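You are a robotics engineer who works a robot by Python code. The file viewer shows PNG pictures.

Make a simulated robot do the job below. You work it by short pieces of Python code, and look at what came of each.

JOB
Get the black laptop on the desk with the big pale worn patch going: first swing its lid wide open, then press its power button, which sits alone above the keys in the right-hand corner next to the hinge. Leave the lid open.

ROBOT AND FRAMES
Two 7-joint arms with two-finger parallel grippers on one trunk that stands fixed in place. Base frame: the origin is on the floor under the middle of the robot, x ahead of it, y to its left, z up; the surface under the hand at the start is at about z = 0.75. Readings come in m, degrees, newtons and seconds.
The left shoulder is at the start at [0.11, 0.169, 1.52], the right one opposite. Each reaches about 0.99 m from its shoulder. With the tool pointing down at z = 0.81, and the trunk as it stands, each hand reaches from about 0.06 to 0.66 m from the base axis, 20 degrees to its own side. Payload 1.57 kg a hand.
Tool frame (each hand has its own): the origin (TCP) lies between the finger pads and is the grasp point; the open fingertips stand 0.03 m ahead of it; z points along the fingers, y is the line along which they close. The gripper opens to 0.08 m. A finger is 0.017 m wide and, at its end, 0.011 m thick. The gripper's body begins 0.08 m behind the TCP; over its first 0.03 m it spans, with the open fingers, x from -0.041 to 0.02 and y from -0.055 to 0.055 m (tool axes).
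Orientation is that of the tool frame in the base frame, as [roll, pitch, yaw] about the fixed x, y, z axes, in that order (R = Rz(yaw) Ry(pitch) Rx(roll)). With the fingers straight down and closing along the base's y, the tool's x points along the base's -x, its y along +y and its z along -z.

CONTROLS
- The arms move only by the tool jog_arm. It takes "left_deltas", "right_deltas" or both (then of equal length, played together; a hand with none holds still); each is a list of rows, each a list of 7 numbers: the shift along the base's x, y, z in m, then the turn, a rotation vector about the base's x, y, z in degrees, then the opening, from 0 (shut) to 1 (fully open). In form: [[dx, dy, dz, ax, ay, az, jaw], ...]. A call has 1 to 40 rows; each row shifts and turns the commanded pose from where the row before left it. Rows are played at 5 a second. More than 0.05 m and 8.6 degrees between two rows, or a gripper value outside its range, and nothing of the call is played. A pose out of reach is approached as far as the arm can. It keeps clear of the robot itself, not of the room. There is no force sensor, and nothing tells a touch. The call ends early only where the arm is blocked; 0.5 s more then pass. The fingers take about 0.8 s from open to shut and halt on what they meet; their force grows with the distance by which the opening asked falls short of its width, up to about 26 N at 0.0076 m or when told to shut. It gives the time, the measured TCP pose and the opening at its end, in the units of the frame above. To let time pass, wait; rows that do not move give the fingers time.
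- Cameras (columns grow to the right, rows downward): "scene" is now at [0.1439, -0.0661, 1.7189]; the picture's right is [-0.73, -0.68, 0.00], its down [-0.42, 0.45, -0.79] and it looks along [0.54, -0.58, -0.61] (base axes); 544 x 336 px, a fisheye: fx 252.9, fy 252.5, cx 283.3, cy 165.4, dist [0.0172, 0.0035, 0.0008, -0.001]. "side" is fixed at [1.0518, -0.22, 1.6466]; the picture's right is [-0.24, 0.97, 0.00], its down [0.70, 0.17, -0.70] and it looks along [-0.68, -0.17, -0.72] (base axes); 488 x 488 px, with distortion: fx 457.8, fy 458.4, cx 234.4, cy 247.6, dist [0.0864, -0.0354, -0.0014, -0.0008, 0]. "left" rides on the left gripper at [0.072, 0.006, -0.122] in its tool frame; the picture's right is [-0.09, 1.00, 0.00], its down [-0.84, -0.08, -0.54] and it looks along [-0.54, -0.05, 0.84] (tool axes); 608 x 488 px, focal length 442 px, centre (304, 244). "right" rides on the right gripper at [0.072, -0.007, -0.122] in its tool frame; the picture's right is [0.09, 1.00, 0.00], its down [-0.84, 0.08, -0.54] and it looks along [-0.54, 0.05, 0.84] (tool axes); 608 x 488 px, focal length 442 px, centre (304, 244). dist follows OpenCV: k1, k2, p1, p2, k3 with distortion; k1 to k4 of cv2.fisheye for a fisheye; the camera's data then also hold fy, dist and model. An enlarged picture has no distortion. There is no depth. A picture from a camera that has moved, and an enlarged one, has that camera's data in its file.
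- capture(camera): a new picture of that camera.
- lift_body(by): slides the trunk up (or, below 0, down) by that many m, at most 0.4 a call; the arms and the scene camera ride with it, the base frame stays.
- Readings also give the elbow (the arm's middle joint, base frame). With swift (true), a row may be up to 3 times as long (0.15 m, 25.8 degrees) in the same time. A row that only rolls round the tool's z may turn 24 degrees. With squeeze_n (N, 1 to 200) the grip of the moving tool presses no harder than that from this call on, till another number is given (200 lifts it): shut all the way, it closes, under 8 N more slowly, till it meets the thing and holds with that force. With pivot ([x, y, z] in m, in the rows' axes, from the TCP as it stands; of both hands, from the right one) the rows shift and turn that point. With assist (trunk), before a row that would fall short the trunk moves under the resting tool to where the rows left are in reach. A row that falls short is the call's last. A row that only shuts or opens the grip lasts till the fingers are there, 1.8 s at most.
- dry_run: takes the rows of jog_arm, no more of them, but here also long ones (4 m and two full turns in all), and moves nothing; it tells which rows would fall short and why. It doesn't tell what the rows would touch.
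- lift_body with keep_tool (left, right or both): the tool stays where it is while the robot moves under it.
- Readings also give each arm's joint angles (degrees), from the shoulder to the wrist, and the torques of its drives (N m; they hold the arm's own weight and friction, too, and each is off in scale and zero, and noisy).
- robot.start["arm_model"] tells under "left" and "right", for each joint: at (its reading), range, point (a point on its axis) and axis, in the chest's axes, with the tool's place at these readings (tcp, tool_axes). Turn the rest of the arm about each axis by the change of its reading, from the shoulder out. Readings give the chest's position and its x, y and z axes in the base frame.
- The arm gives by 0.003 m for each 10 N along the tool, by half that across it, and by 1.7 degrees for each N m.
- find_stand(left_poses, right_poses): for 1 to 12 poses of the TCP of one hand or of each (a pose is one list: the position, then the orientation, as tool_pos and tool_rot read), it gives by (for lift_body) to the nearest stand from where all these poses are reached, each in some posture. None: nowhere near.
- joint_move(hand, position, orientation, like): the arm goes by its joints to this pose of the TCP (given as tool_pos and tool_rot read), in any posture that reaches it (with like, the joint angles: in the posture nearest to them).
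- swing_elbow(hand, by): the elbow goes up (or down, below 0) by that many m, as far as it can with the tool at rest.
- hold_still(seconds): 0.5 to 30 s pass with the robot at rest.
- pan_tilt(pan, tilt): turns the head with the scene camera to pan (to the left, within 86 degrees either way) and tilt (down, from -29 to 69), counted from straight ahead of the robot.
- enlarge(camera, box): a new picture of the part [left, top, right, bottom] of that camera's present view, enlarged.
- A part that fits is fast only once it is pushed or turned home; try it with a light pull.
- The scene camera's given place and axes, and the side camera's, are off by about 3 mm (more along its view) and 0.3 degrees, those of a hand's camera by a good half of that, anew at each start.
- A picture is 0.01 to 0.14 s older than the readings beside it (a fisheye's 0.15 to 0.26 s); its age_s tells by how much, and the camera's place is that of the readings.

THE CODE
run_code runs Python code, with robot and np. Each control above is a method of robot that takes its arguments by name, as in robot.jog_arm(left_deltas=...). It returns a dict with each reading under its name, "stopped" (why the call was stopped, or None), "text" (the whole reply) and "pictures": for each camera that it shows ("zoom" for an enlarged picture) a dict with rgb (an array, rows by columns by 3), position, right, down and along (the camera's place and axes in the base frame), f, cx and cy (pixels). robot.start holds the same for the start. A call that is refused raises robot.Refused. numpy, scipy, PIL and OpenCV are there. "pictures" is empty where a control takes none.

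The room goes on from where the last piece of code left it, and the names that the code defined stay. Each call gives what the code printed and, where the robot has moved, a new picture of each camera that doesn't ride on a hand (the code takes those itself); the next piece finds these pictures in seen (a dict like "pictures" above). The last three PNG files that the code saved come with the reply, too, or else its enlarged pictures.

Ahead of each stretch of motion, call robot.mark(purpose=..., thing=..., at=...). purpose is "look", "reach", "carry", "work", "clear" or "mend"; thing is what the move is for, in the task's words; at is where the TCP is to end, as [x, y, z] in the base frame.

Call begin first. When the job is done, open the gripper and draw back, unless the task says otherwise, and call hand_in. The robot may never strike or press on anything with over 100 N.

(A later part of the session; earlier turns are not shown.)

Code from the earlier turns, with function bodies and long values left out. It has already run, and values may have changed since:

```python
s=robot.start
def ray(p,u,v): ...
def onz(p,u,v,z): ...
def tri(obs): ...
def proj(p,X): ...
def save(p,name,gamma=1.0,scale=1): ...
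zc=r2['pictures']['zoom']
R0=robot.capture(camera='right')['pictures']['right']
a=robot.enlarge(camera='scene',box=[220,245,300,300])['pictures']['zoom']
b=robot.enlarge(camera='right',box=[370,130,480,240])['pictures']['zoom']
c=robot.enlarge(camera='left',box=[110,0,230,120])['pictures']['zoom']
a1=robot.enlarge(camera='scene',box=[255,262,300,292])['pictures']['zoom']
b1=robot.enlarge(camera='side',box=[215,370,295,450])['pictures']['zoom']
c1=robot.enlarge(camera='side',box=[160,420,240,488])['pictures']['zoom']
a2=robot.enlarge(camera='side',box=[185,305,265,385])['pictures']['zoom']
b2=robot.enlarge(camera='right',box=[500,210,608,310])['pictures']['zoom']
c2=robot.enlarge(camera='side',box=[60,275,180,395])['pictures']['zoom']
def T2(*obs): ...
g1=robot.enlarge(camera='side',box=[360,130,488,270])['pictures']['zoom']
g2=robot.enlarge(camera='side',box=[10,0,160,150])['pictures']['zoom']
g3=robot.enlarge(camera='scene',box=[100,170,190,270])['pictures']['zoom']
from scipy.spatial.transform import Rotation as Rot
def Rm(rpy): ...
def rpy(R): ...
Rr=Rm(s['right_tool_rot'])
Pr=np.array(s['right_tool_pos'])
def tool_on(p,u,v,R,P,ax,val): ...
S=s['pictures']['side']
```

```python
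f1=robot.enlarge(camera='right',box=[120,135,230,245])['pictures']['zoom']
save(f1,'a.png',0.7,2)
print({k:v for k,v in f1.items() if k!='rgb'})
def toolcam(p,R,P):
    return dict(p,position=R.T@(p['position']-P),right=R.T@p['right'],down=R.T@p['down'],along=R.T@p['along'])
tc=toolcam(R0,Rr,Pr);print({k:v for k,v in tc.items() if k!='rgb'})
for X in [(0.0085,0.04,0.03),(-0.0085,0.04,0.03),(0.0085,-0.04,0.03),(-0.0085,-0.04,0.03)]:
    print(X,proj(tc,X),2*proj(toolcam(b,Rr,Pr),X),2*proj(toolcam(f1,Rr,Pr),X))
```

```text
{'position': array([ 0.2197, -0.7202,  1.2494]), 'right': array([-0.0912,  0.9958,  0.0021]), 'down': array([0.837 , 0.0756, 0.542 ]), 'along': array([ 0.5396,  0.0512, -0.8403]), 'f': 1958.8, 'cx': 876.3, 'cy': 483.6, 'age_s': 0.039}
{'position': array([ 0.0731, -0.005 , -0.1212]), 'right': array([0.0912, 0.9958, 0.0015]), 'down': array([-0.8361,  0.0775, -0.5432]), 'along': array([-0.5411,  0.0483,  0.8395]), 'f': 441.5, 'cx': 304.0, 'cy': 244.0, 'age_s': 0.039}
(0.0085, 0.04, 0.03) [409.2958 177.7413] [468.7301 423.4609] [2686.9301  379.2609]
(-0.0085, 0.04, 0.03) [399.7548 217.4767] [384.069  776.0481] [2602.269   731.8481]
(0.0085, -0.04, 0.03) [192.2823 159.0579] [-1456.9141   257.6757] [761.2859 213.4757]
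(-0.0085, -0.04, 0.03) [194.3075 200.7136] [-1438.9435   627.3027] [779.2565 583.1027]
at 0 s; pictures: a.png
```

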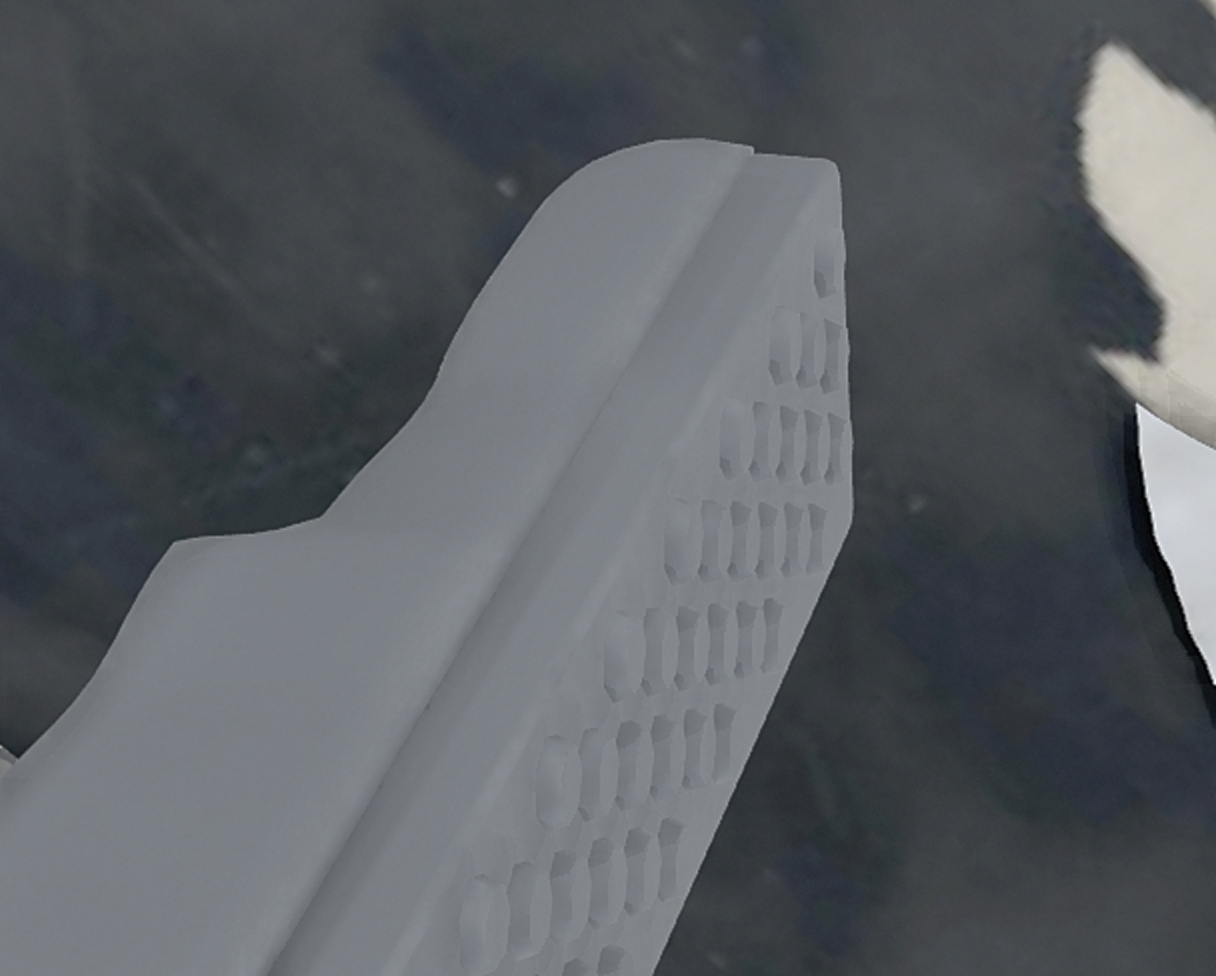

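```python
Z=np.array([0,0,1.])
yaw=np.radians(-30.1)
U=np.array([np.cos(yaw),np.sin(yaw),0]);W=np.cross(Z,U)
F=np.array([0.4935,-0.397,0.766])   # notch
H=F+0.252*U
def ori(phi,side=-1):
    p=np.radians(phi);z=U*np.cos(p)-Z*np.sin(p);x=side*W;y=np.cross(z,x)
    return np.column_stack([x,y,z])
def tcp_from_tip(tip,R,side=-1,half=0.04):
    return tip-R@np.array([0,-side*half,0.03])
def rows_between(P0,R0_,poses,jaws):
    out=[];P=np.array(P0,float);R=R0_
    for (p,r_),j in zip(poses,jaws):
        out.append([*(p-P),*np.degrees(Rot.from_matrix(r_@R.T).as_rotvec()),j]);P=p;R=r_
    return [[float(x) for x in r_] for r_ in out]
for side in (-1,1):
    R=ori(30,side)
    tips=[F-0.06*U+0.02*Z,F]+[H+0.243*(-U*np.cos(t)+Z*np.sin(t)) for t in np.radians([10,30,50,70,90,112])]
    poses=[(tcp_from_tip(t,R,side),R) for t in tips]
    Rb=ori(70,side)
    B=H-0.03*U-0.16*W
    poses+= [(B+0.12*Z-0.08*U,Rb),(B-Rb[:,2]*0.03,Rb)]
    rows=rows_between(Pr,Rr,poses,[1]*len(poses))
    d=robot.dry_run(right_deltas=rows);print(side,d['text'])
    print(robot.find_stand(right_poses=[[*map(float,p),*map(float,rpy(r_))] for p,r_ in poses])['text'])
```

```text
-1 right hand would fall short: row 10 (row 10: the arm can't take that pose from this posture; short by 0.084 m and 0.0 degrees; the last pose is in reach with the trunk moved by -0.2 m; with assist the robot looks for a place from which the rows are in reach)
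by: None
1 right hand would fall short: row 1, 2, 3, 4, 5, 6, 7, 8, 10 (row 1: joint 2, 3 at its end (1 is at the shoulder); short by 0.405 m and 109.0 degrees; the last pose is in reach with the trunk moved by -0.2 m; with assist the robot looks for a place from which the rows are in reach)
by: None
at 0 s; pictures: scene, side
```

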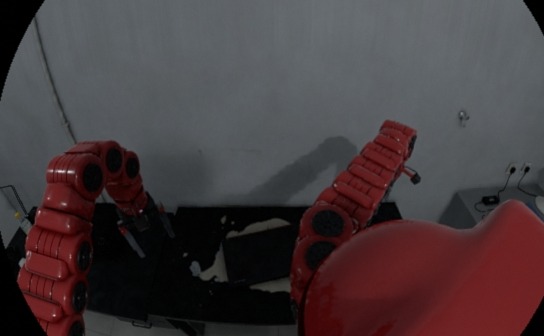

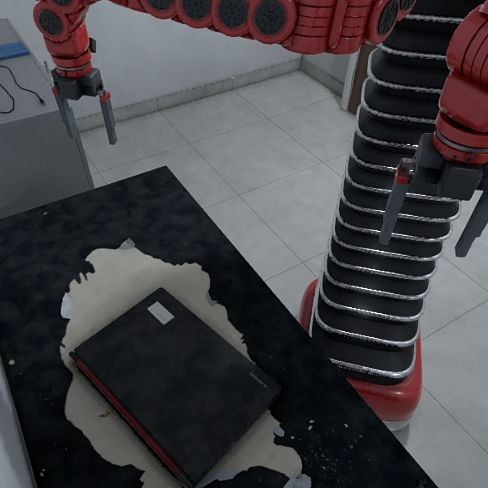

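```python
side=-1
def pl(p,R): return [*map(float,p),*map(float,rpy(R))]
R=ori(30,side)
tips=[F-0.06*U+0.02*Z,F]+[H+0.243*(-U*np.cos(t)+Z*np.sin(t)) for t in np.radians([10,30,50,70,90,112])]
poses=[(tcp_from_tip(t,R,side),R) for t in tips]
for p in poses: print(p[0],robot.find_stand(right_poses=[pl(*p)])['text'])
for ph in (45,55,65,75):
    Rb=ori(ph,side);B=H-0.03*U-0.16*W
    print(ph,robot.find_stand(right_poses=[pl(B-Rb[:,2]*0.03,Rb)])['text'], robot.find_stand(right_poses=[pl(*p) for p in poses]+[pl(B-Rb[:,2]*0.03,Rb)])['text'])
am=s['arm_model']['right']
CH=np.array(s['chest position']);CA=np.array(s['chest axes'])
def fk(q,dz=0,am=am):
    P=np.array(am['tcp']);Rt=np.array(am['tool_axes']).T
    pts=[np.array(p) for p in am['point']]
    for i in range(6,-1,-1):
        Rj=Rot.from_rotvec(np.array(am['axis'][i])*np.radians(q[i]-am['at'][i])).as_matrix();o=np.array(am['point'][i])
        P=o+Rj@(P-o);Rt=Rj@Rt
        for k in range(i+1,7): pts[k]=o+Rj@(pts[k]-o)
    g=lambda X:CH+CA.T@X+[0,0,dz]
    return g(P),CA.T@Rt,[g(p) for p in pts]
from scipy.optimize import least_squares
rg=np.array(am['range'])
def ik(P,R,q0,dz=0):
    def f(q):
        p,r_,_=fk(q,dz)
        return np.r_[(p-P)*100,Rot.from_matrix(r_@R.T).as_rotvec()*30,0.02*(q-rg.mean(1))/(rg[:,1]-rg[:,0])*2]
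    o=least_squares(f,np.clip(q0,rg[:,0]+.01,rg[:,1]-.01),bounds=(rg[:,0],rg[:,1]))
    return o.x,np.linalg.norm(o.fun[:6])
for dz in (0,-0.1,-0.2):
    q=np.array(am['at']);print('dz',dz)
    for p,r_ in poses+[(B-ori(60)[:,2]*0.03,ori(60))]:
        q,e=ik(p,r_,q,dz);print(np.round(q),round(e,2),fk(q,dz)[2][3])
```

```text
[ 0.4364 -0.3639  0.8356] by: 0.0
[ 0.4883 -0.394   0.8156] by: -0.1
[ 0.4993 -0.4004  0.8578] by: 0.0
[ 0.5243 -0.4148  0.9371] by: 0.0
[ 0.5712 -0.442   1.0018] by: 0.0
[ 0.6344 -0.4787  1.044 ] by: 0.0
[ 0.7063 -0.5204  1.0586] by: 0.0
[ 0.7851 -0.566   1.0409] by: -0.2
45 by: -0.3 by: -0.1
55 by: -0.3 by: -0.1
65 by: -0.4 by: None
75 by: -0.4 by: None
dz 0
[-44.   6.  18. -10.  26.  16. -44.] 0.0 [ 0.3601 -0.1595  1.089 ]
[-29.   8.  18.  -6.  20.  13. -56.] 0.0 [ 0.3743 -0.2112  1.0981]
[-46.   6.  23.  -8.  19.  11. -40.] 0.0 [ 0.3744 -0.1748  1.1137]
[-77.  -0.  27.  -9.  13.   8.  -2.] 0.0 [ 0.3362 -0.1347  1.1168]
[-77.  -2.  30.  -7.  -7.   6.  21.] 0.0 [ 0.3453 -0.1597  1.1395]
[-54.   4.  34.  -3. -44.   5.  31.] 0.0 [ 0.3806 -0.2075  1.1759]
[-23.  17.  26.  -1. -85.   3.  25.] 0.0 [ 0.4486 -0.2549  1.2092]
[  25.   22.    0.   -5. -164.   -5.   77.] 1.45 [ 0.4546 -0.3627  1.2267]
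[  42.   16.   -2.   -4. -158.   -1.   58.] 7.76 [ 0.3547 -0.407   1.1426]
dz -0.1
[-94.  -0.  20. -16.  24.  12.   6.] 0.0 [ 0.2781 -0.0713  0.9766]
[-78.   1.  25. -11.  21.  10.  -8.] 0.0 [ 0.3276 -0.1152  1.0034]
[-90.  -2.  24. -12.  14.   9.  13.] 0.0 [ 0.3056 -0.1104  0.9984]
[-96.  -5.  25. -13.  -2.  11.  36.] 0.0 [ 0.3085 -0.1297  1.0122]
[-91.  -8.  29. -11. -16.  11.  49.] 0.0 [ 0.3322 -0.1722  1.0495]
[-73.  -9.  36.  -4. -37.   8.  65.] 0.0 [ 0.3468 -0.2368  1.0991]
[-93. -24.  26.   4. -18.  -0.  93.] 4.42 [ 0.3252 -0.3129  1.1769]
[-94. -24.  26.   6.  -4.  -3.  79.] 13.38 [ 0.3289 -0.3075  1.1776]
[  41.   19.   -1.   -5. -155.    3.   56.] 2.12 [ 0.376  -0.4301  1.0841]
dz -0.2
[-141.   -7.    2.  -17.   10.   10.   75.] 3.24 [ 0.16   -0.1557  0.8433]
[-101.   -4.   22.  -16.    5.   12.   32.] 0.0 [ 0.2874 -0.1049  0.8927]
[-103.   -6.   23.  -16.   -2.   14.   41.] 0.0 [ 0.2944 -0.12    0.9026]
[-105.  -10.   24.  -17.  -10.   17.   55.] 0.0 [ 0.3129 -0.1614  0.9322]
[-105.  -16.   24.  -13.  -13.   17.   69.] 0.0 [ 0.3281 -0.2195  0.9773]
[-111.  -23.   19.   -6.   -7.   12.   83.] 0.0 [ 0.334  -0.2808  1.0491]
[-76. -24.  36.   2. -20.   5.  93.] 4.72 [ 0.3285 -0.3117  1.0995]
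[-78. -24.  34.   3. -18.   1.  91.] 12.99 [ 0.3258 -0.3159  1.0956]
[-78. -22.  25.   6. -12.   4.  70.] 11.18 [ 0.2763 -0.3571  1.046 ]
at 0 s; pictures: scene, side
```

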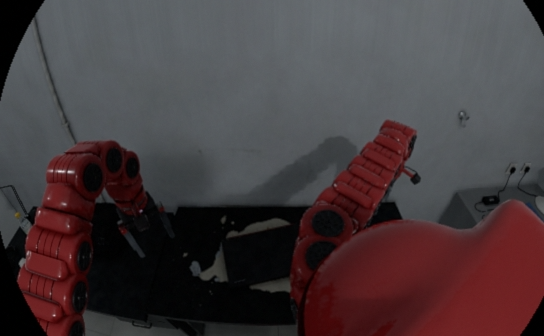

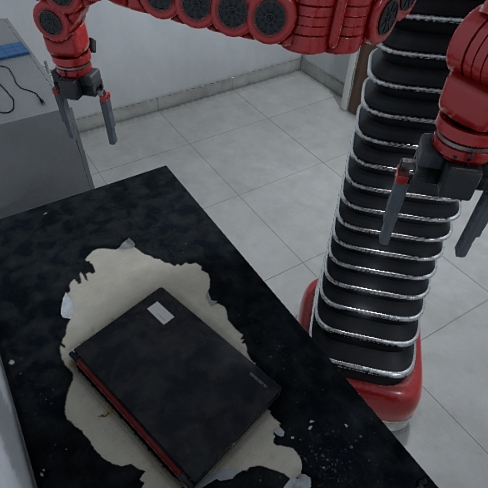

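```python
def cur(st,h='right'): return np.array(st[h+'_tool_pos']),Rm(st[h+'_tool_rot'])
def ease(n):
    t=np.arange(1,n+1)/n;return 0.5*(t*t*(3-2*t))+0.5*(0.5-0.5*np.cos(np.pi*t))
def line(P0,R0_,P1,R1,n,bulge=None):
    rv=Rot.from_matrix(R1@R0_.T).as_rotvec()
    return [(P0+(P1-P0)*e+(0 if bulge is None else np.array(bulge)*4*e*(1-e)),Rot.from_rotvec(rv*e).as_matrix()@R0_) for e in ease(n)]
def chk(rows):
    a_=np.array(rows);print(len(rows),'rows, max step',np.linalg.norm(a_[:,:3],axis=1).max().round(4),np.linalg.norm(a_[:,3:6],axis=1).max().round(2))
def show(st):
    for k in ('t','stopped','right_tool_pos','right_tool_rot','right_opening','right_joint angles','right_joint torques','right_elbow','chest position'): print(k,st.get(k))
R1=ori(28);tip1=F-0.045*U+0.015*Z;P1=tcp_from_tip(tip1,R1)
robot.mark(purpose='reach',thing="laptop's lid",at=[float(x) for x in P1])
st=robot.lift_body(by=-0.1);show(st)
P0,R0_=cur(st)
ps=line(P0,R0_,P1,R1,18,bulge=0.03*Z)
rows=rows_between(P0,R0_,ps,[1]*len(ps));chk(rows)
rest=[(tcp_from_tip(t,R1),R1) for t in tips[1:]]
d=robot.dry_run(right_deltas=rows_between(P0,R0_,ps+rest,[1]*(len(ps)+len(rest))));print(d['text']);print(d.keys())
```

```text
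t 1.9
stopped None
right_tool_pos [0.292, -0.7143, 1.0273]
right_tool_rot [179.9, -0.1, 180.0]
right_opening 0.0799
right_joint angles [30.9, 32.2, 27.3, 1.3, -5.4, -33.0, -86.2]
right_joint torques [0.24, 12.08, -2.15, 1.96, 0.14, -0.05, 0.05]
right_elbow [0.2774, -0.5182, 1.3011]
chest position [0.002, -0.0025, 1.3378]
18 rows, max step 0.0366 7.15
right hand would fall short: row 4, 5, 6, 7, 8, 9, 10, 11, 12, 13, 14, 15, 16, 17, 18, 19, 20, 21, 22, 23, 24 (row 4: joint 3, 6 at its end (1 is at the shoulder); short by 0.015 m and 3.0 degrees; another posture of the arm reaches the last pose; with assist the robot looks for a place from which the rows are in reach)
dict_keys(['stopped', 'text', 'right hand would fall short', 'pictures'])
at 2 s; pictures: scene, side
```

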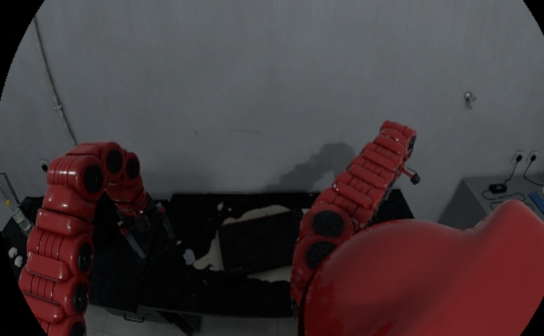

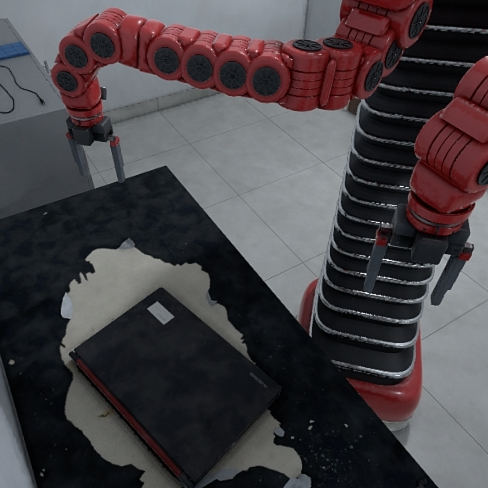

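```python
def line2(P0,R0_,P1,R1,n,pe=1.0,re=1.0,ze=1.0,bulge=np.zeros(3)):
    rv=Rot.from_matrix(R1@R0_.T).as_rotvec();out=[]
    for e in ease(n):
        fp=1-(1-e)**pe;fz=1-(1-e)**ze;fr=e**re
        out.append((P0+(P1-P0)*np.array([fp,fp,fz])+bulge*4*e*(1-e),Rot.from_rotvec(rv*fr).as_matrix()@R0_))
    return out
for kw in [dict(),dict(re=1.5),dict(ze=1.6),dict(re=1.5,ze=1.6),dict(re=2,ze=2),dict(re=2,ze=2,pe=1.5),dict(re=1.5,ze=1.5,bulge=0.04*U),dict(bulge=0.06*U)]:
    ps=line2(P0,R0_,P1,R1,20,**kw)
    rows=rows_between(P0,R0_,ps+rest,[1]*(len(ps)+len(rest)))
    d=robot.dry_run(right_deltas=rows);print(kw,d['text'])
```

```text
{} every row is in reach
{'re': 1.5} right hand would fall short: row 5, 6, 7, 8, 9, 10, 11, 12, 13, 14, 15, 16, 17, 18, 19, 20, 21, 22, 23, 24, 25, 26 (row 5: joint 3, 6 at its end (1 is at the shoulder); short by 0.012 m and 1.0 degrees; another posture of the arm reaches the last pose; with assist the robot looks for a place from which the rows are in reach)
{'ze': 1.6} every row is in reach
{'re': 1.5, 'ze': 1.6} every row is in reach
{'re': 2, 'ze': 2} right hand would fall short: row 5, 6, 7, 8, 9, 10, 11, 12, 13, 14, 15, 16, 17, 18, 19, 20, 21, 22, 23, 24, 25, 26, 27 (row 5: joint 2, 3 at its end (1 is at the shoulder); short by 0.009 m and 1.0 degrees; another posture of the arm reaches the last pose; with assist the robot looks for a place from which the rows are in reach)
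{'re': 2, 'ze': 2, 'pe': 1.5} right hand would fall short: row 5, 6, 7, 8, 9, 10, 11, 12, 13, 14, 15, 16, 17, 18, 19, 20, 21, 22, 23, 24, 25, 26, 27 (row 5: joint 2, 3 at its end (1 is at the shoulder); short by 0.036 m and 1.0 degrees; another posture of the arm reaches the last pose; with assist the robot looks for a place from which the rows are in reach)
{'re': 1.5, 'ze': 1.5, 'bulge': array([ 0.0346, -0.0201,  0.    ])} every row is in reach
{'bulge': array([ 0.0519, -0.0301,  0.    ])} every row is in reach
at 2 s; pictures: scene, side
```

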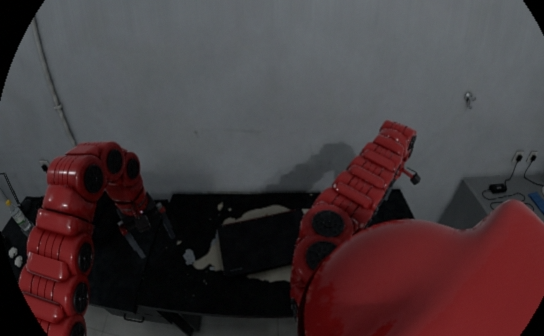

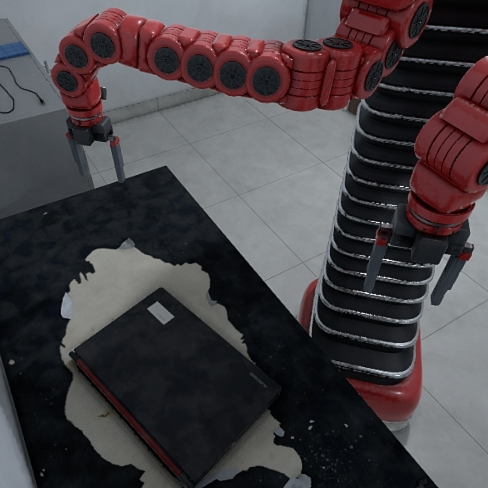

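```python
ps=line2(P0,R0_,P1,R1,20,ze=1.15,bulge=0.02*U)
d=robot.dry_run(right_deltas=rows_between(P0,R0_,ps+rest,[1]*(len(ps)+len(rest))));print(d['text'])
if 'every row' in d['text']:
    rows=rows_between(P0,R0_,ps,[1]*len(ps));chk(rows)
    st=robot.jog_arm(right_deltas=rows);show(st);print(P1,rpy(R1))
    h1=robot.capture(camera='right')['pictures']['right'];save(h1,'a.png',0.6,2);st1=st
```

```text
every row is in reach
20 rows, max step 0.0329 6.44
t 7.7
stopped None
right_tool_pos [0.4464, -0.3692, 0.8335]
right_tool_rot [-118.0, 0.1, -119.8]
right_opening 0.0799
right_joint angles [19.3, -10.1, 17.0, 31.3, -13.9, -13.1, -39.7]
right_joint torques [0.37, 3.47, 0.98, 1.83, -0.32, 0.51, 0.0]
right_elbow [0.0607, -0.2441, 0.9614]
chest position [0.0029, 0.0001, 1.3344]
[ 0.4479 -0.3706  0.8304] [-118.     0.  -120.1]
at 8 s; pictures: scene, side, a.png
```

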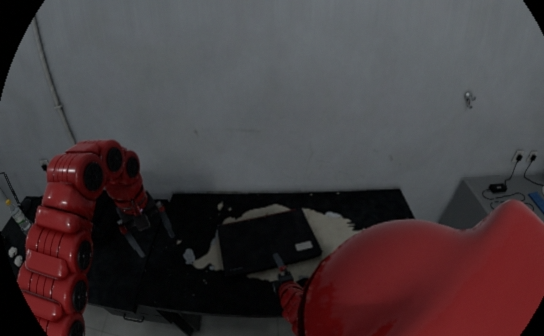

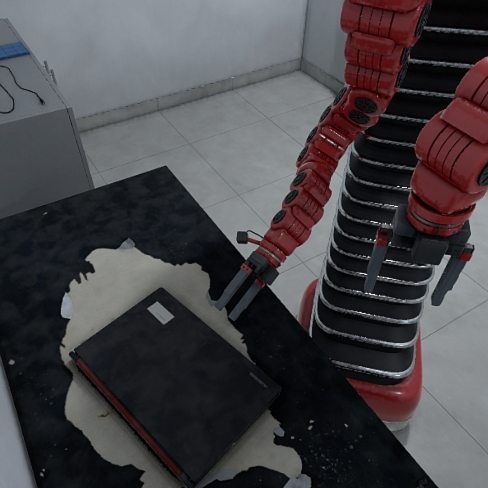

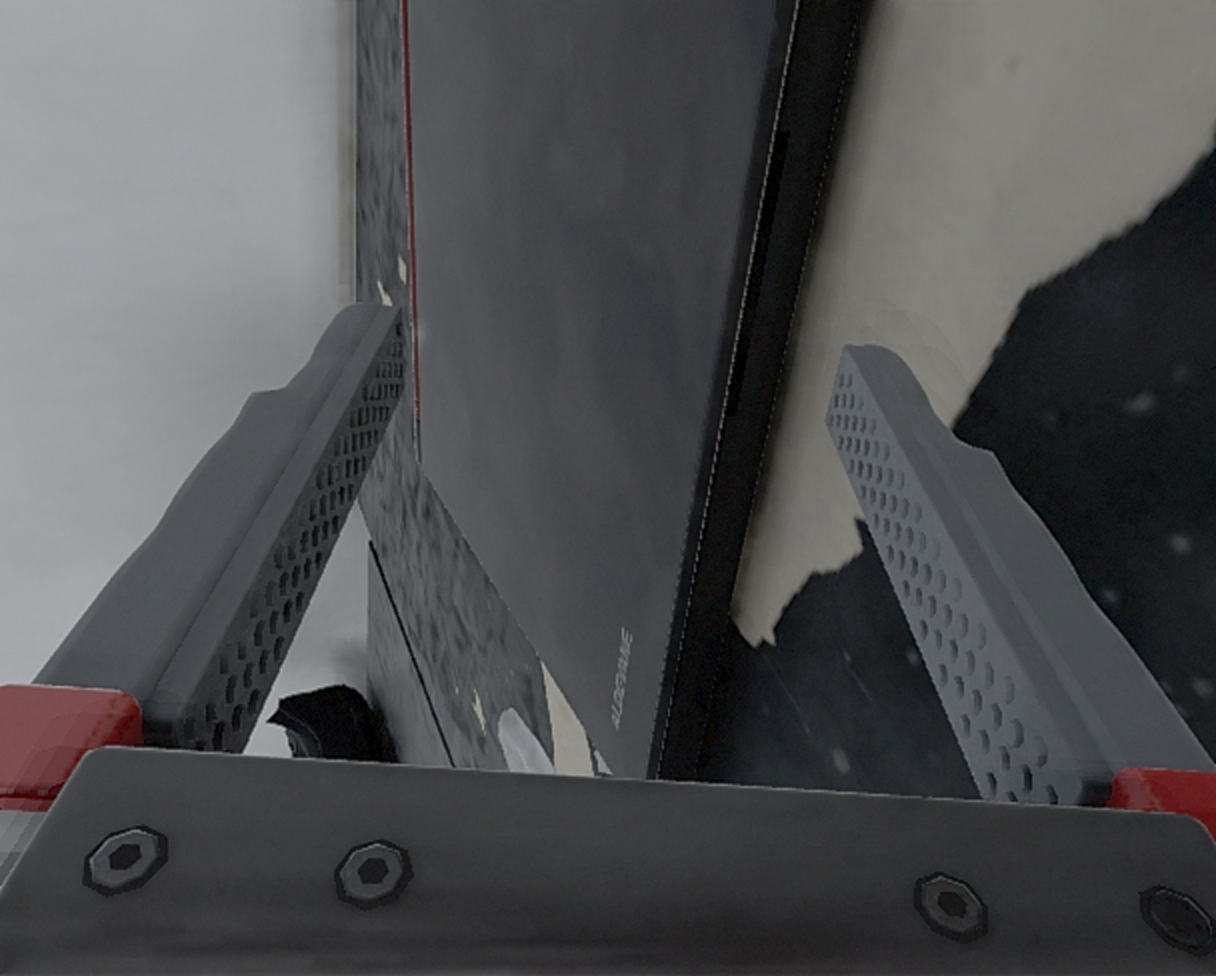

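```python
n1=robot.enlarge(camera='right',box=[330,140,450,240])['pictures']['zoom']
n2=robot.enlarge(camera='right',box=[345,30,445,110])['pictures']['zoom']
n3=robot.enlarge(camera='side',box=[185,270,275,360])['pictures']['zoom']
save(n1,'a.png',0.4,2);save(n2,'b.png',0.4,2);save(n3,'c.png',0.6,2)
```

```text
at 8 s; pictures: a.png, b.png, c.png
```

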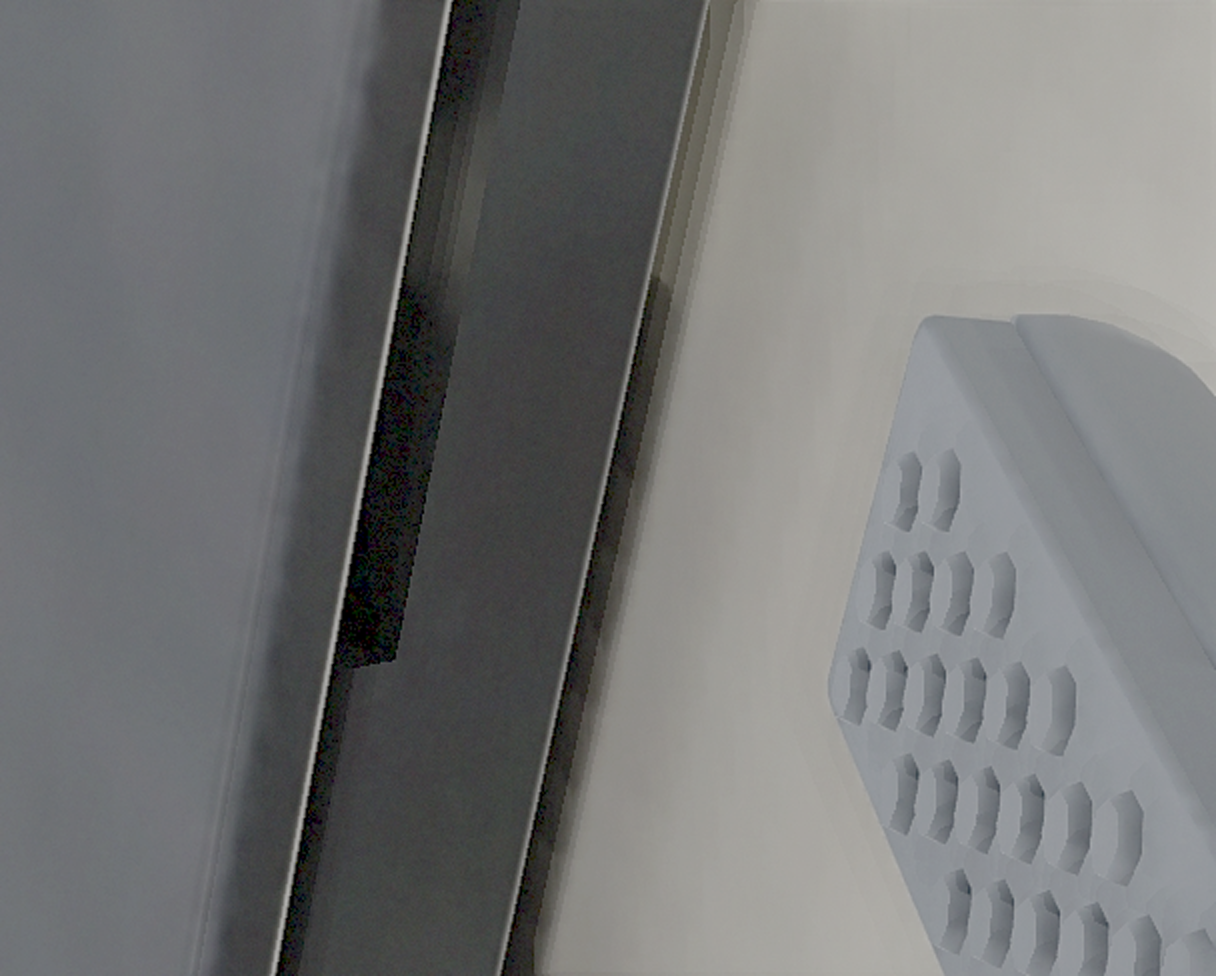

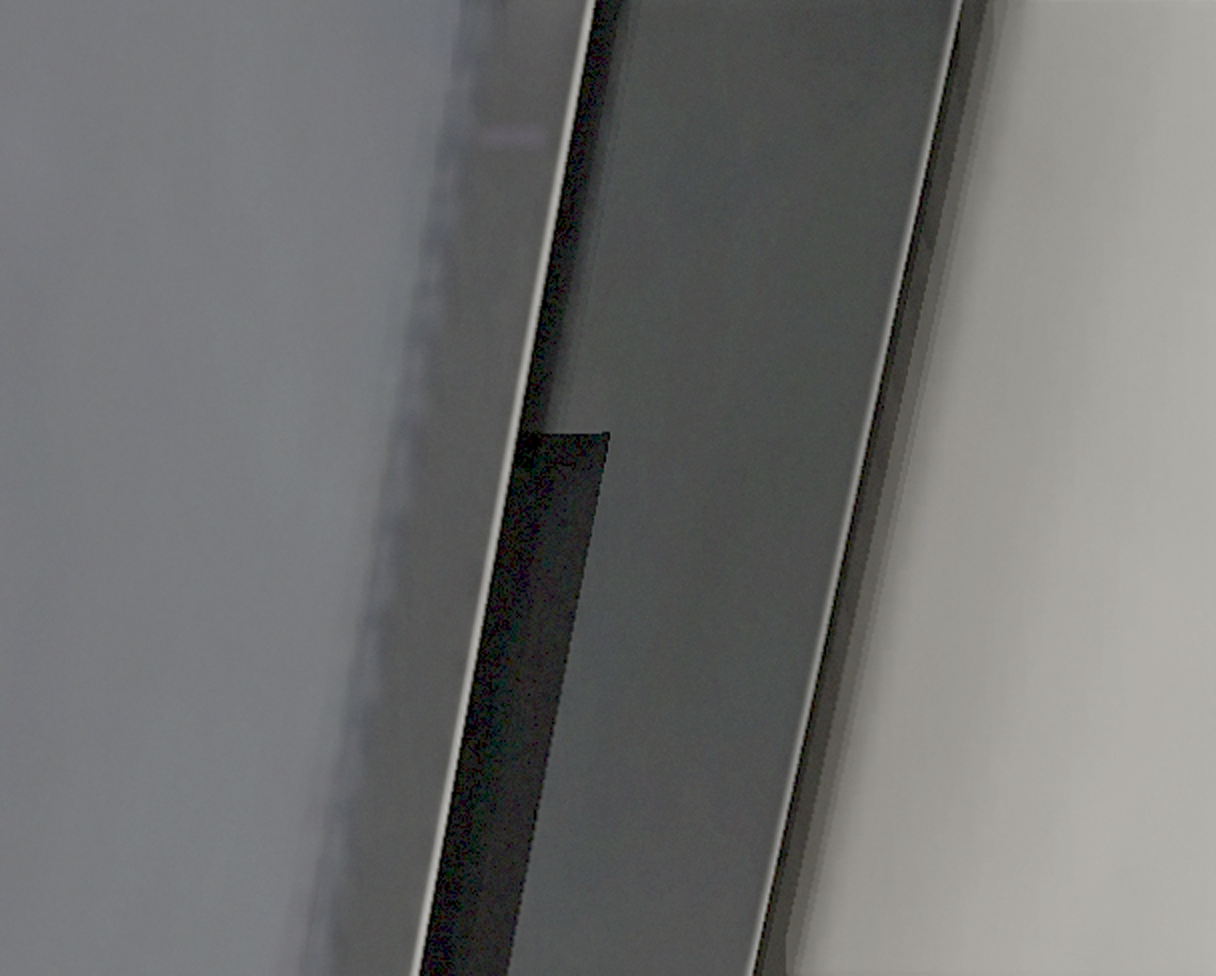

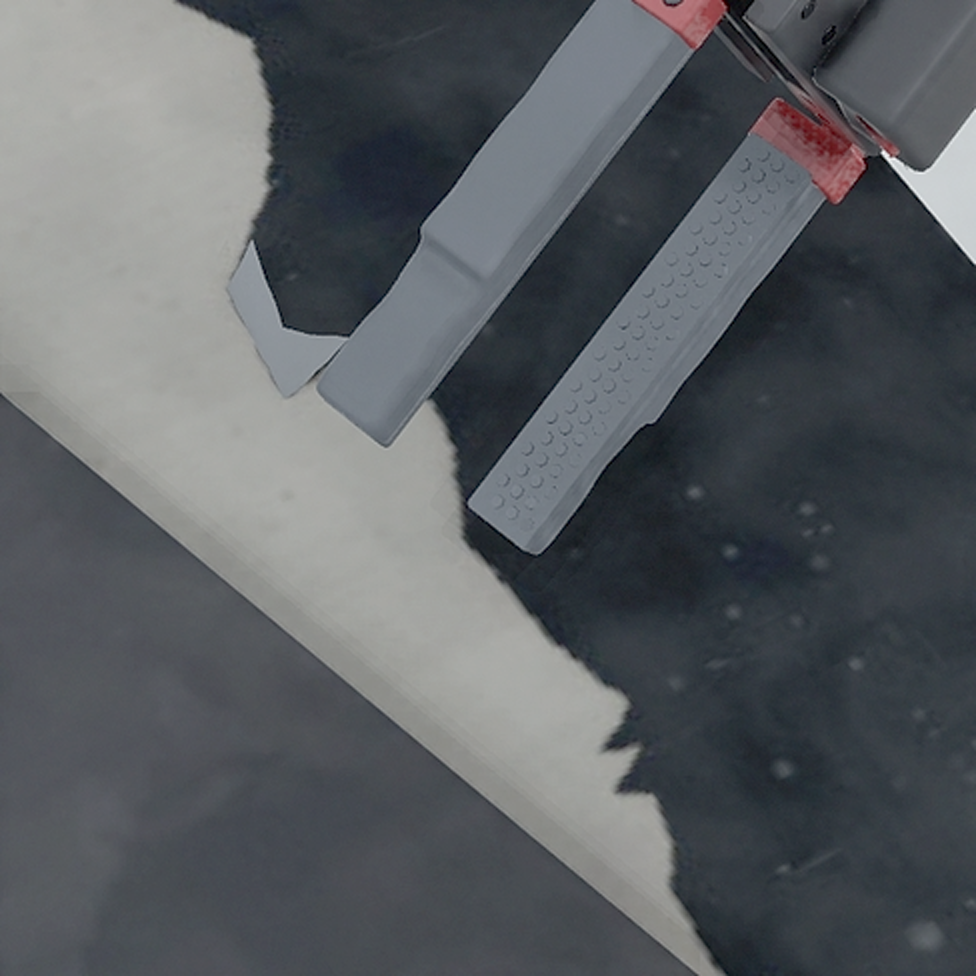

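```python
Pa,Ra=cur(st1)
Pl0,Rl0=cur(s,'left')
# camera correction model: 6 dof in the camera's own axes
def corr(p,x):
    A=np.column_stack([p['right'],p['down'],p['along']]);A2=A@Rot.from_rotvec(x[3:]).as_matrix()
    return dict(p,position=np.array(p['position'])+A@x[:3],right=A2[:,0],down=A2[:,1],along=A2[:,2])
def px(u,v): return np.array([(u+.5)/2-.5,(v+.5)/2-.5])
camof={'a':(a,0),'a1':(a1,0),'a2':(a2,1),'b1':(b1,1),'c1':(c1,1),'c2':(c2,1),'n3':(n3,1),'c':(c,2),'b':(b,3),'b2':(b2,3),'f1':(f1,3),'h1':(h1,4),'n1':(n1,4),'n2':(n2,4)}
feat={
 'sp1':[('a',647,766),('a2',693,466),('b2',911,203),('h1',857,519)],
 'sp2':[('a',679,775),('a2',679,420),('b2',904,141)],
 'E':[('a',366,615),('c',289,294),('b1',420,62),('b2',1002,838),('h1',622,628)],
 'A':[('a',222,675),('c',583,386),('b1',637,208),('h1',618,731)],
 'chip':[('c',897,820),('b1',709,743)],
 'nL':[('a1',380,601),('n1',396,660)],
 'nR':[('a1',662,517),('n2',610,432)],
}
e_=0.0082
known=[(Pr+Rr@np.array(X),k,u,v,0.0004) for X,k,u,v in [((e_,0.04,0.03),'b',588,376),((-e_,0.04,0.03),'b',497,722),((e_,-0.04,0.03),'f1',839,160),((-e_,-0.04,0.03),'f1',853,520)]]
known+=[(Pa+Ra@np.array(X),k,u,v,0.0004) for X,k,u,v in [((e_,0.04,0.03),'n1',923,317),((-e_,0.04,0.03),'n1',828,696),((e_,0.04,0.03),'n3',468,505),((-e_,0.04,0.03),'n3',527,549),((e_,-0.04,0.03),'h1',403,307)]]
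names=list(feat)
X0=[tri([(camof[k][0],*px(u,v)) for k,u,v in feat[n]])[0] for n in names]
sig=[np.r_[.003,.003,.006,[np.radians(.3)]*3]]*2+[np.r_[.002,.002,.004,[np.radians(.25)]*3]]*2
def cx_(x,i): return x[6*i:6*i+6] if i<4 else x[18:24]+x[24:30]
def perp(p,uv,X):
    o,d=ray(p,*uv);e=(X-o)-d*((X-o)@d);return e
def res(x):
    out=[x[6*i:6*i+6]/sig[i] for i in range(4)]+[x[24:30]/np.r_[[.0007]*3,[np.radians(.15)]*3]]
    Xs=x[30:].reshape(-1,3)
    for n,X in zip(names,Xs):
        for k,u,v in feat[n]:
            p,i=camof[k];out.append(perp(corr(p,cx_(x,i)),px(u,v),X)/0.0006)
    for X,k,u,v,sg in known:
        p,i=camof[k];out.append(perp(corr(p,cx_(x,i)),px(u,v),X)/sg)
    out.append([(Xs[0,2]-Xs[1,2])/0.0002,(Xs[2,2]-Xs[3,2])/0.0002,(Xs[5,2]-Xs[6,2])/0.0002])
    return np.concatenate(out)
o=least_squares(res,np.r_[np.zeros(30),np.ravel(X0)],x_scale=0.001);xb=o.x
print('cost',o.cost)
for i in range(5): print(i,xb[6*i:6*i+3]*1000,np.degrees(xb[6*i+3:6*i+6]))
for n,X in zip(names,xb[30:].reshape(-1,3)): print(n,X,[(k,round(float(np.linalg.norm(perp(corr(camof[k][0],cx_(xb,camof[k][1])),px(u,v),X)))*1000,1)) for k,u,v in feat[n]])
print([(k,round(float(np.linalg.norm(perp(corr(camof[k][0],cx_(xb,camof[k][1])),px(u,v),X)))*1000,1)) for X,k,u,v,_ in known])
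def CC(k): return corr(camof[k][0],cx_(xb,camof[k][1]))
```

```text
cost 9.2858564522229
0 [-0.0982  0.4773  3.0147] [-0.0137 -0.0273 -0.0404]
1 [ 0.636  -1.0633  0.3308] [ 0.1755  0.0913 -0.0088]
2 [-0.8623  0.4097 -0.2058] [-0.0614 -0.1557 -0.0347]
3 [-3.6421  1.6951  3.1665] [-0.0497 -0.0703 -0.0461]
4 [ 1.2136 -0.376  -0.2414] [-0.0075  0.1482  0.0361]
sp1 [ 0.4895 -0.3383  0.7506] [('a', 0.1), ('a2', 0.1), ('b2', 0.3), ('h1', 0.2)]
sp2 [ 0.4804 -0.3433  0.7506] [('a', 0.1), ('a2', 0.2), ('b2', 0.3)]
E [ 0.5753 -0.3024  0.7771] [('a', 0.3), ('c', 0.3), ('b1', 0.1), ('b2', 0.4), ('h1', 0.3)]
A [ 0.5927 -0.2616  0.7771] [('a', 0.3), ('c', 0.3), ('b1', 0.2), ('h1', 0.6)]
chip [ 0.6678 -0.2338  0.751 ] [('c', 0.1), ('b1', 0.1)]
nL [ 0.511  -0.367   0.7667] [('a1', 0.1), ('n1', 0.1)]
nR [ 0.4767 -0.4269  0.7667] [('a1', 0.1), ('n2', 0.1)]
[('b', 0.3), ('b', 0.3), ('f1', 0.0), ('f1', 0.2), ('n1', 0.2), ('n1', 0.1), ('n3', 0.3), ('n3', 0.3), ('h1', 0.3)]
at 8 s; pictures: none, as the robot has not moved
```

```python
XF=dict(zip(names,xb[30:].reshape(-1,3)))
p1=onz(CC('a2'),*px(0,18),0.7765);p2=onz(CC('a2'),*px(975,828),0.7765);print(p1,p2,np.degrees(np.arctan2(*(p2-p1)[1::-1])))
p3=onz(CC('c1'),*px(381,874),0.772);p4=onz(CC('c2'),*px(88,630),0.772);print(p3,p4,np.degrees(np.arctan2(*(p3-p4)[1::-1])))
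yaw=np.radians(-29.9);U=np.array([np.cos(yaw),np.sin(yaw),0]);W=np.cross(Z,U)
O=(XF['nL']+XF['nR'])/2;O[2]=0
def L(X): X=np.array(X)-O;return np.array([X@U,X@W,X[2]])
def G(u,w,z): return O+u*U+w*W+z*Z
def onu(p,u_,v_,uu=0):
    o,d=ray(p,*px(u_,v_));return L(o+d*(uu-(o-O)@U)/(d@U))
print('lid top front (side)',L(p1),L(p2))
for nm,pts in {'lid low':[(447,0),(335,668),(274,975)],'lid top':[(372,0),(265,668),(205,975)],'base top':[(352,668),(297,975)],'base bottom':[(708,0),(498,975)],'notch floor':[(520,0),(396,660)]}.items():
    print(nm,[onu(CC('n1'),*q) for q in pts])
print('hinge',L(p3),L(p4))
print(T2((CC('c1'),381,874),(CC('a'),73,70)))
print('tip now',L(Pa+Ra@[0,0.04,0.03]),L(Pa+Ra@[0.0085,0.04,0.03]),L(Pa+Ra@[-0.0085,0.04,0.03]))
hh1=robot.enlarge(camera='scene',box=[205,195,335,285])['pictures']['zoom'];save(hh1,'a.png',0.5,2)
hh2=robot.enlarge(camera='left',box=[0,60,220,260])['pictures']['zoom'];save(hh2,'b.png',0.6,2)
```

```text
[ 0.4394 -0.4879  0.7765] [ 0.5645 -0.2715  0.7765] 59.98326265861871
[ 0.8047 -0.3568  0.772 ] [ 0.6128 -0.6897  0.772 ] 60.03866880213998
lid top front (side) [-0.0018 -0.106   0.7765] [-0.0013  0.144   0.7765]
lid low [array([-0.    , -0.0018,  0.7711]), array([0.    , 0.0343, 0.7705]), array([0.    , 0.0532, 0.7708])]
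lid top [array([-0.    , -0.0021,  0.7756]), array([-0.    ,  0.0335,  0.775 ]), array([0.    , 0.0522, 0.7755])]
base top [array([0.    , 0.0345, 0.7694]), array([-0.    ,  0.0535,  0.7692])]
base bottom [array([ 0.    , -0.0004,  0.755 ]), array([-0.    ,  0.0566,  0.7549])]
notch floor [array([-0.    , -0.0014,  0.7667]), array([-0.    ,  0.0345,  0.7666])]
hinge [0.2495 0.1898 0.772 ] [ 0.2491 -0.1945  0.772 ]
[ 0.8054 -0.3567  0.7747] [0.0003 0.0003]
[ 0.8054 -0.3567  0.7747]
tip now [-0.0473  0.0005  0.7841] [-0.0472 -0.008   0.7841] [-0.0473  0.009   0.7841]
at 8 s; pictures: a.png, b.png
```

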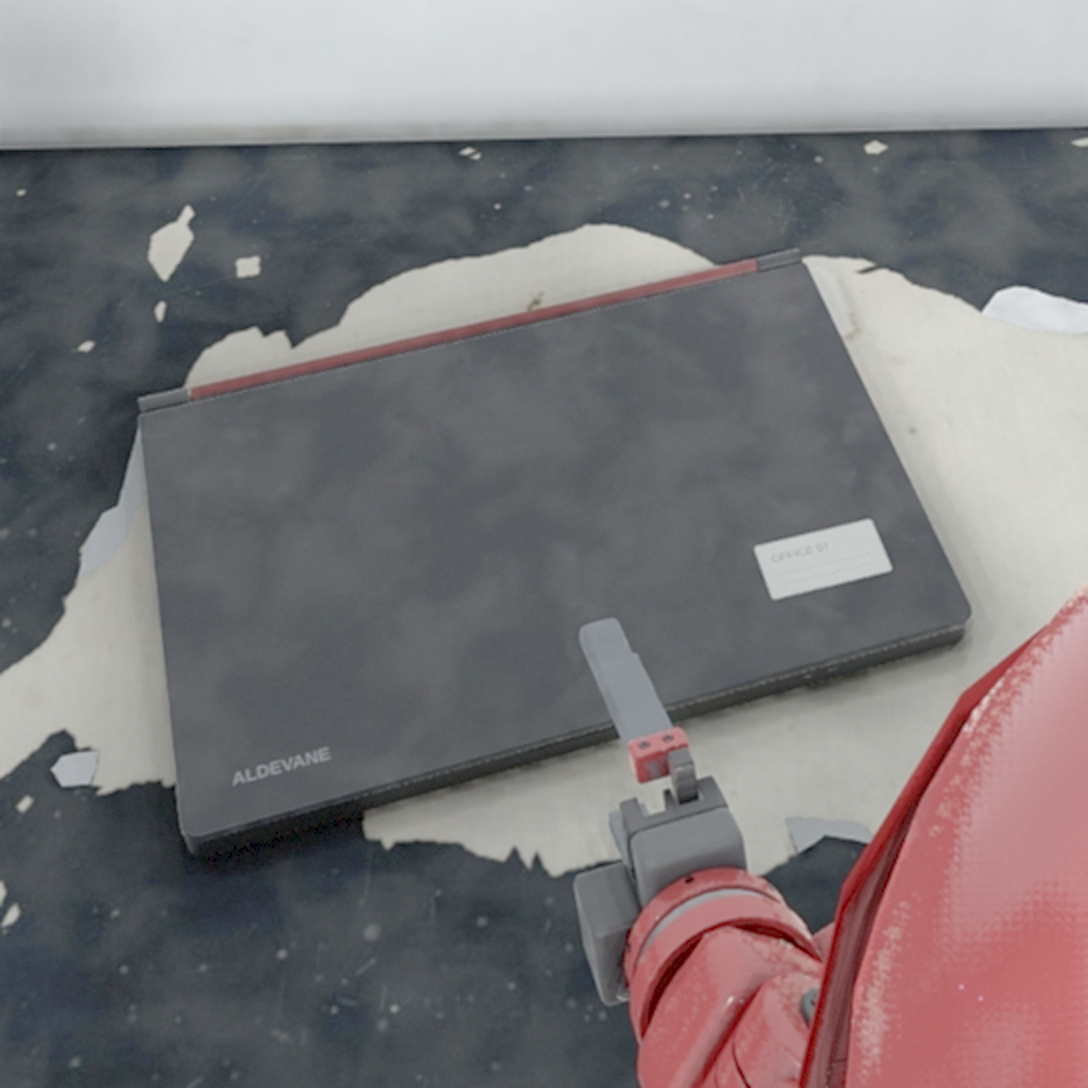

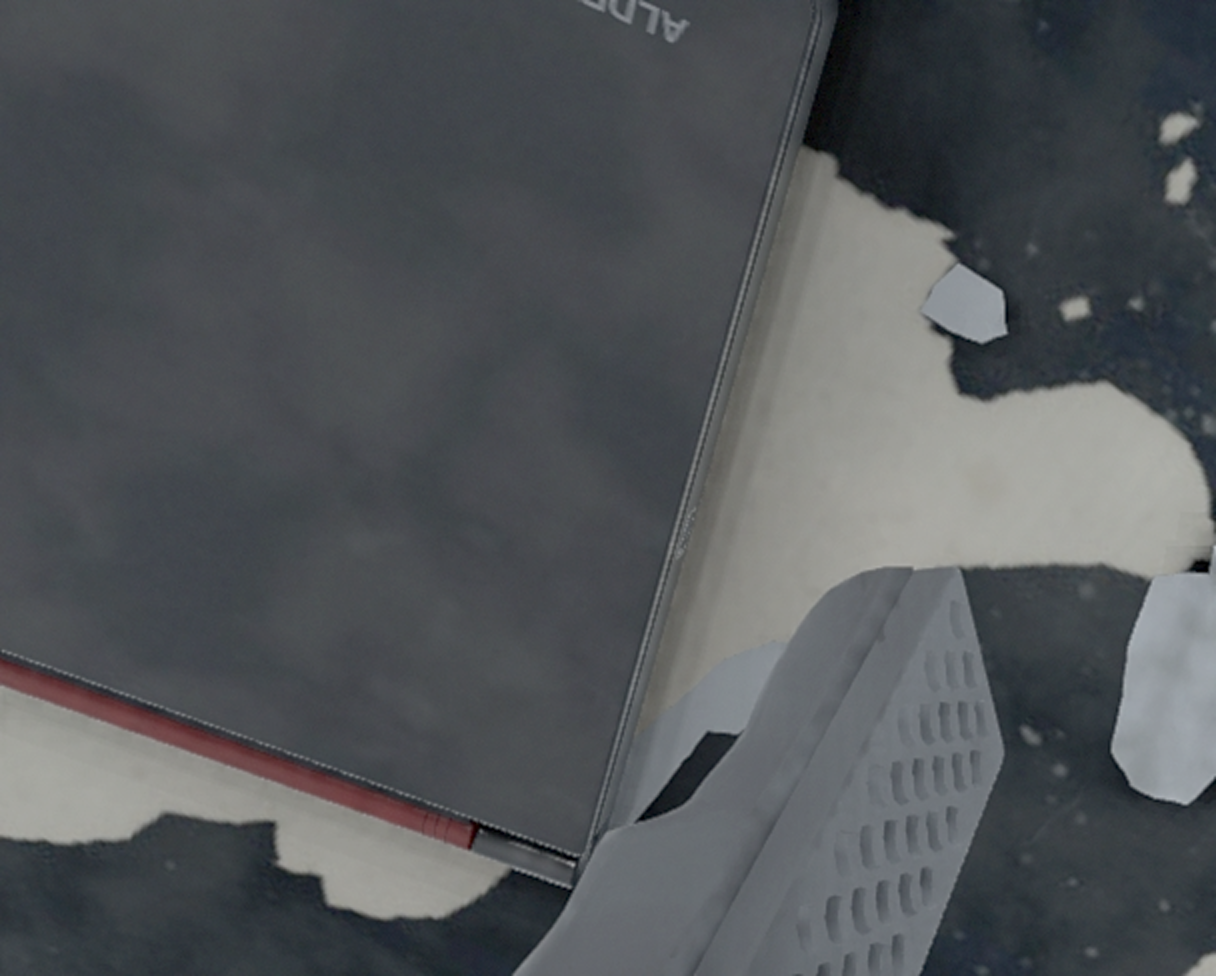

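```python
TIP=np.array([0,0.04,0.03])
def pose_tip(u,w,z,phi):
    R=ori(phi);return G(u,w,z)-R@TIP,R
def tipL(st):
    P,R=cur(st);return L(P+R@TIP),float(np.degrees(np.arcsin(-R[2,2])))
Pc,Rc=cur(st)
P2,R2=pose_tip(-0.007,0,0.7695,37)
ps=line(Pc,Rc,P2,R2,6)
HU,HZ=0.2497,0.7745
arc=[pose_tip(HU-0.242*np.cos(t),0,HZ+0.242*np.sin(t),ph) for t,ph in zip(np.radians([5,15,30,45,60,75,90,100,112]),[37,33,28,25,22,20,20,20,20])]
print(robot.dry_run(right_deltas=rows_between(Pc,Rc,ps+arc,[1]*(len(ps)+len(arc))))['text'])
robot.mark(purpose='reach',thing="laptop's lid",at=[float(x) for x in P2])
st=robot.jog_arm(right_deltas=rows_between(Pc,Rc,ps,[1]*len(ps)));show(st);print(tipL(st))
st2=st
m1=robot.enlarge(camera='right',box=[360,140,480,240])['pictures']['zoom'];save(m1,'a.png',0.4,2)
m2=robot.enlarge(camera='side',box=[185,285,265,365])['pictures']['zoom'];save(m2,'b.png',0.6,2)
```

```text
every row is in reach
t 9.4
stopped None
right_tool_pos [0.4879, -0.3932, 0.8203]
right_tool_rot [-127.0, 0.2, -120.0]
right_opening 0.0799
right_joint angles [15.3, -6.3, 23.2, 29.8, 6.6, -16.9, -41.6]
right_joint torques [-0.17, 5.58, 1.6, 2.42, -0.45, 0.5, 0.0]
right_elbow [0.1199, -0.303, 0.9842]
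chest position [0.0031, -0.0, 1.3344]
(array([-0.0071,  0.0005,  0.7703]), 36.999736960736755)
at 9 s; pictures: scene, side, a.png, b.png
```

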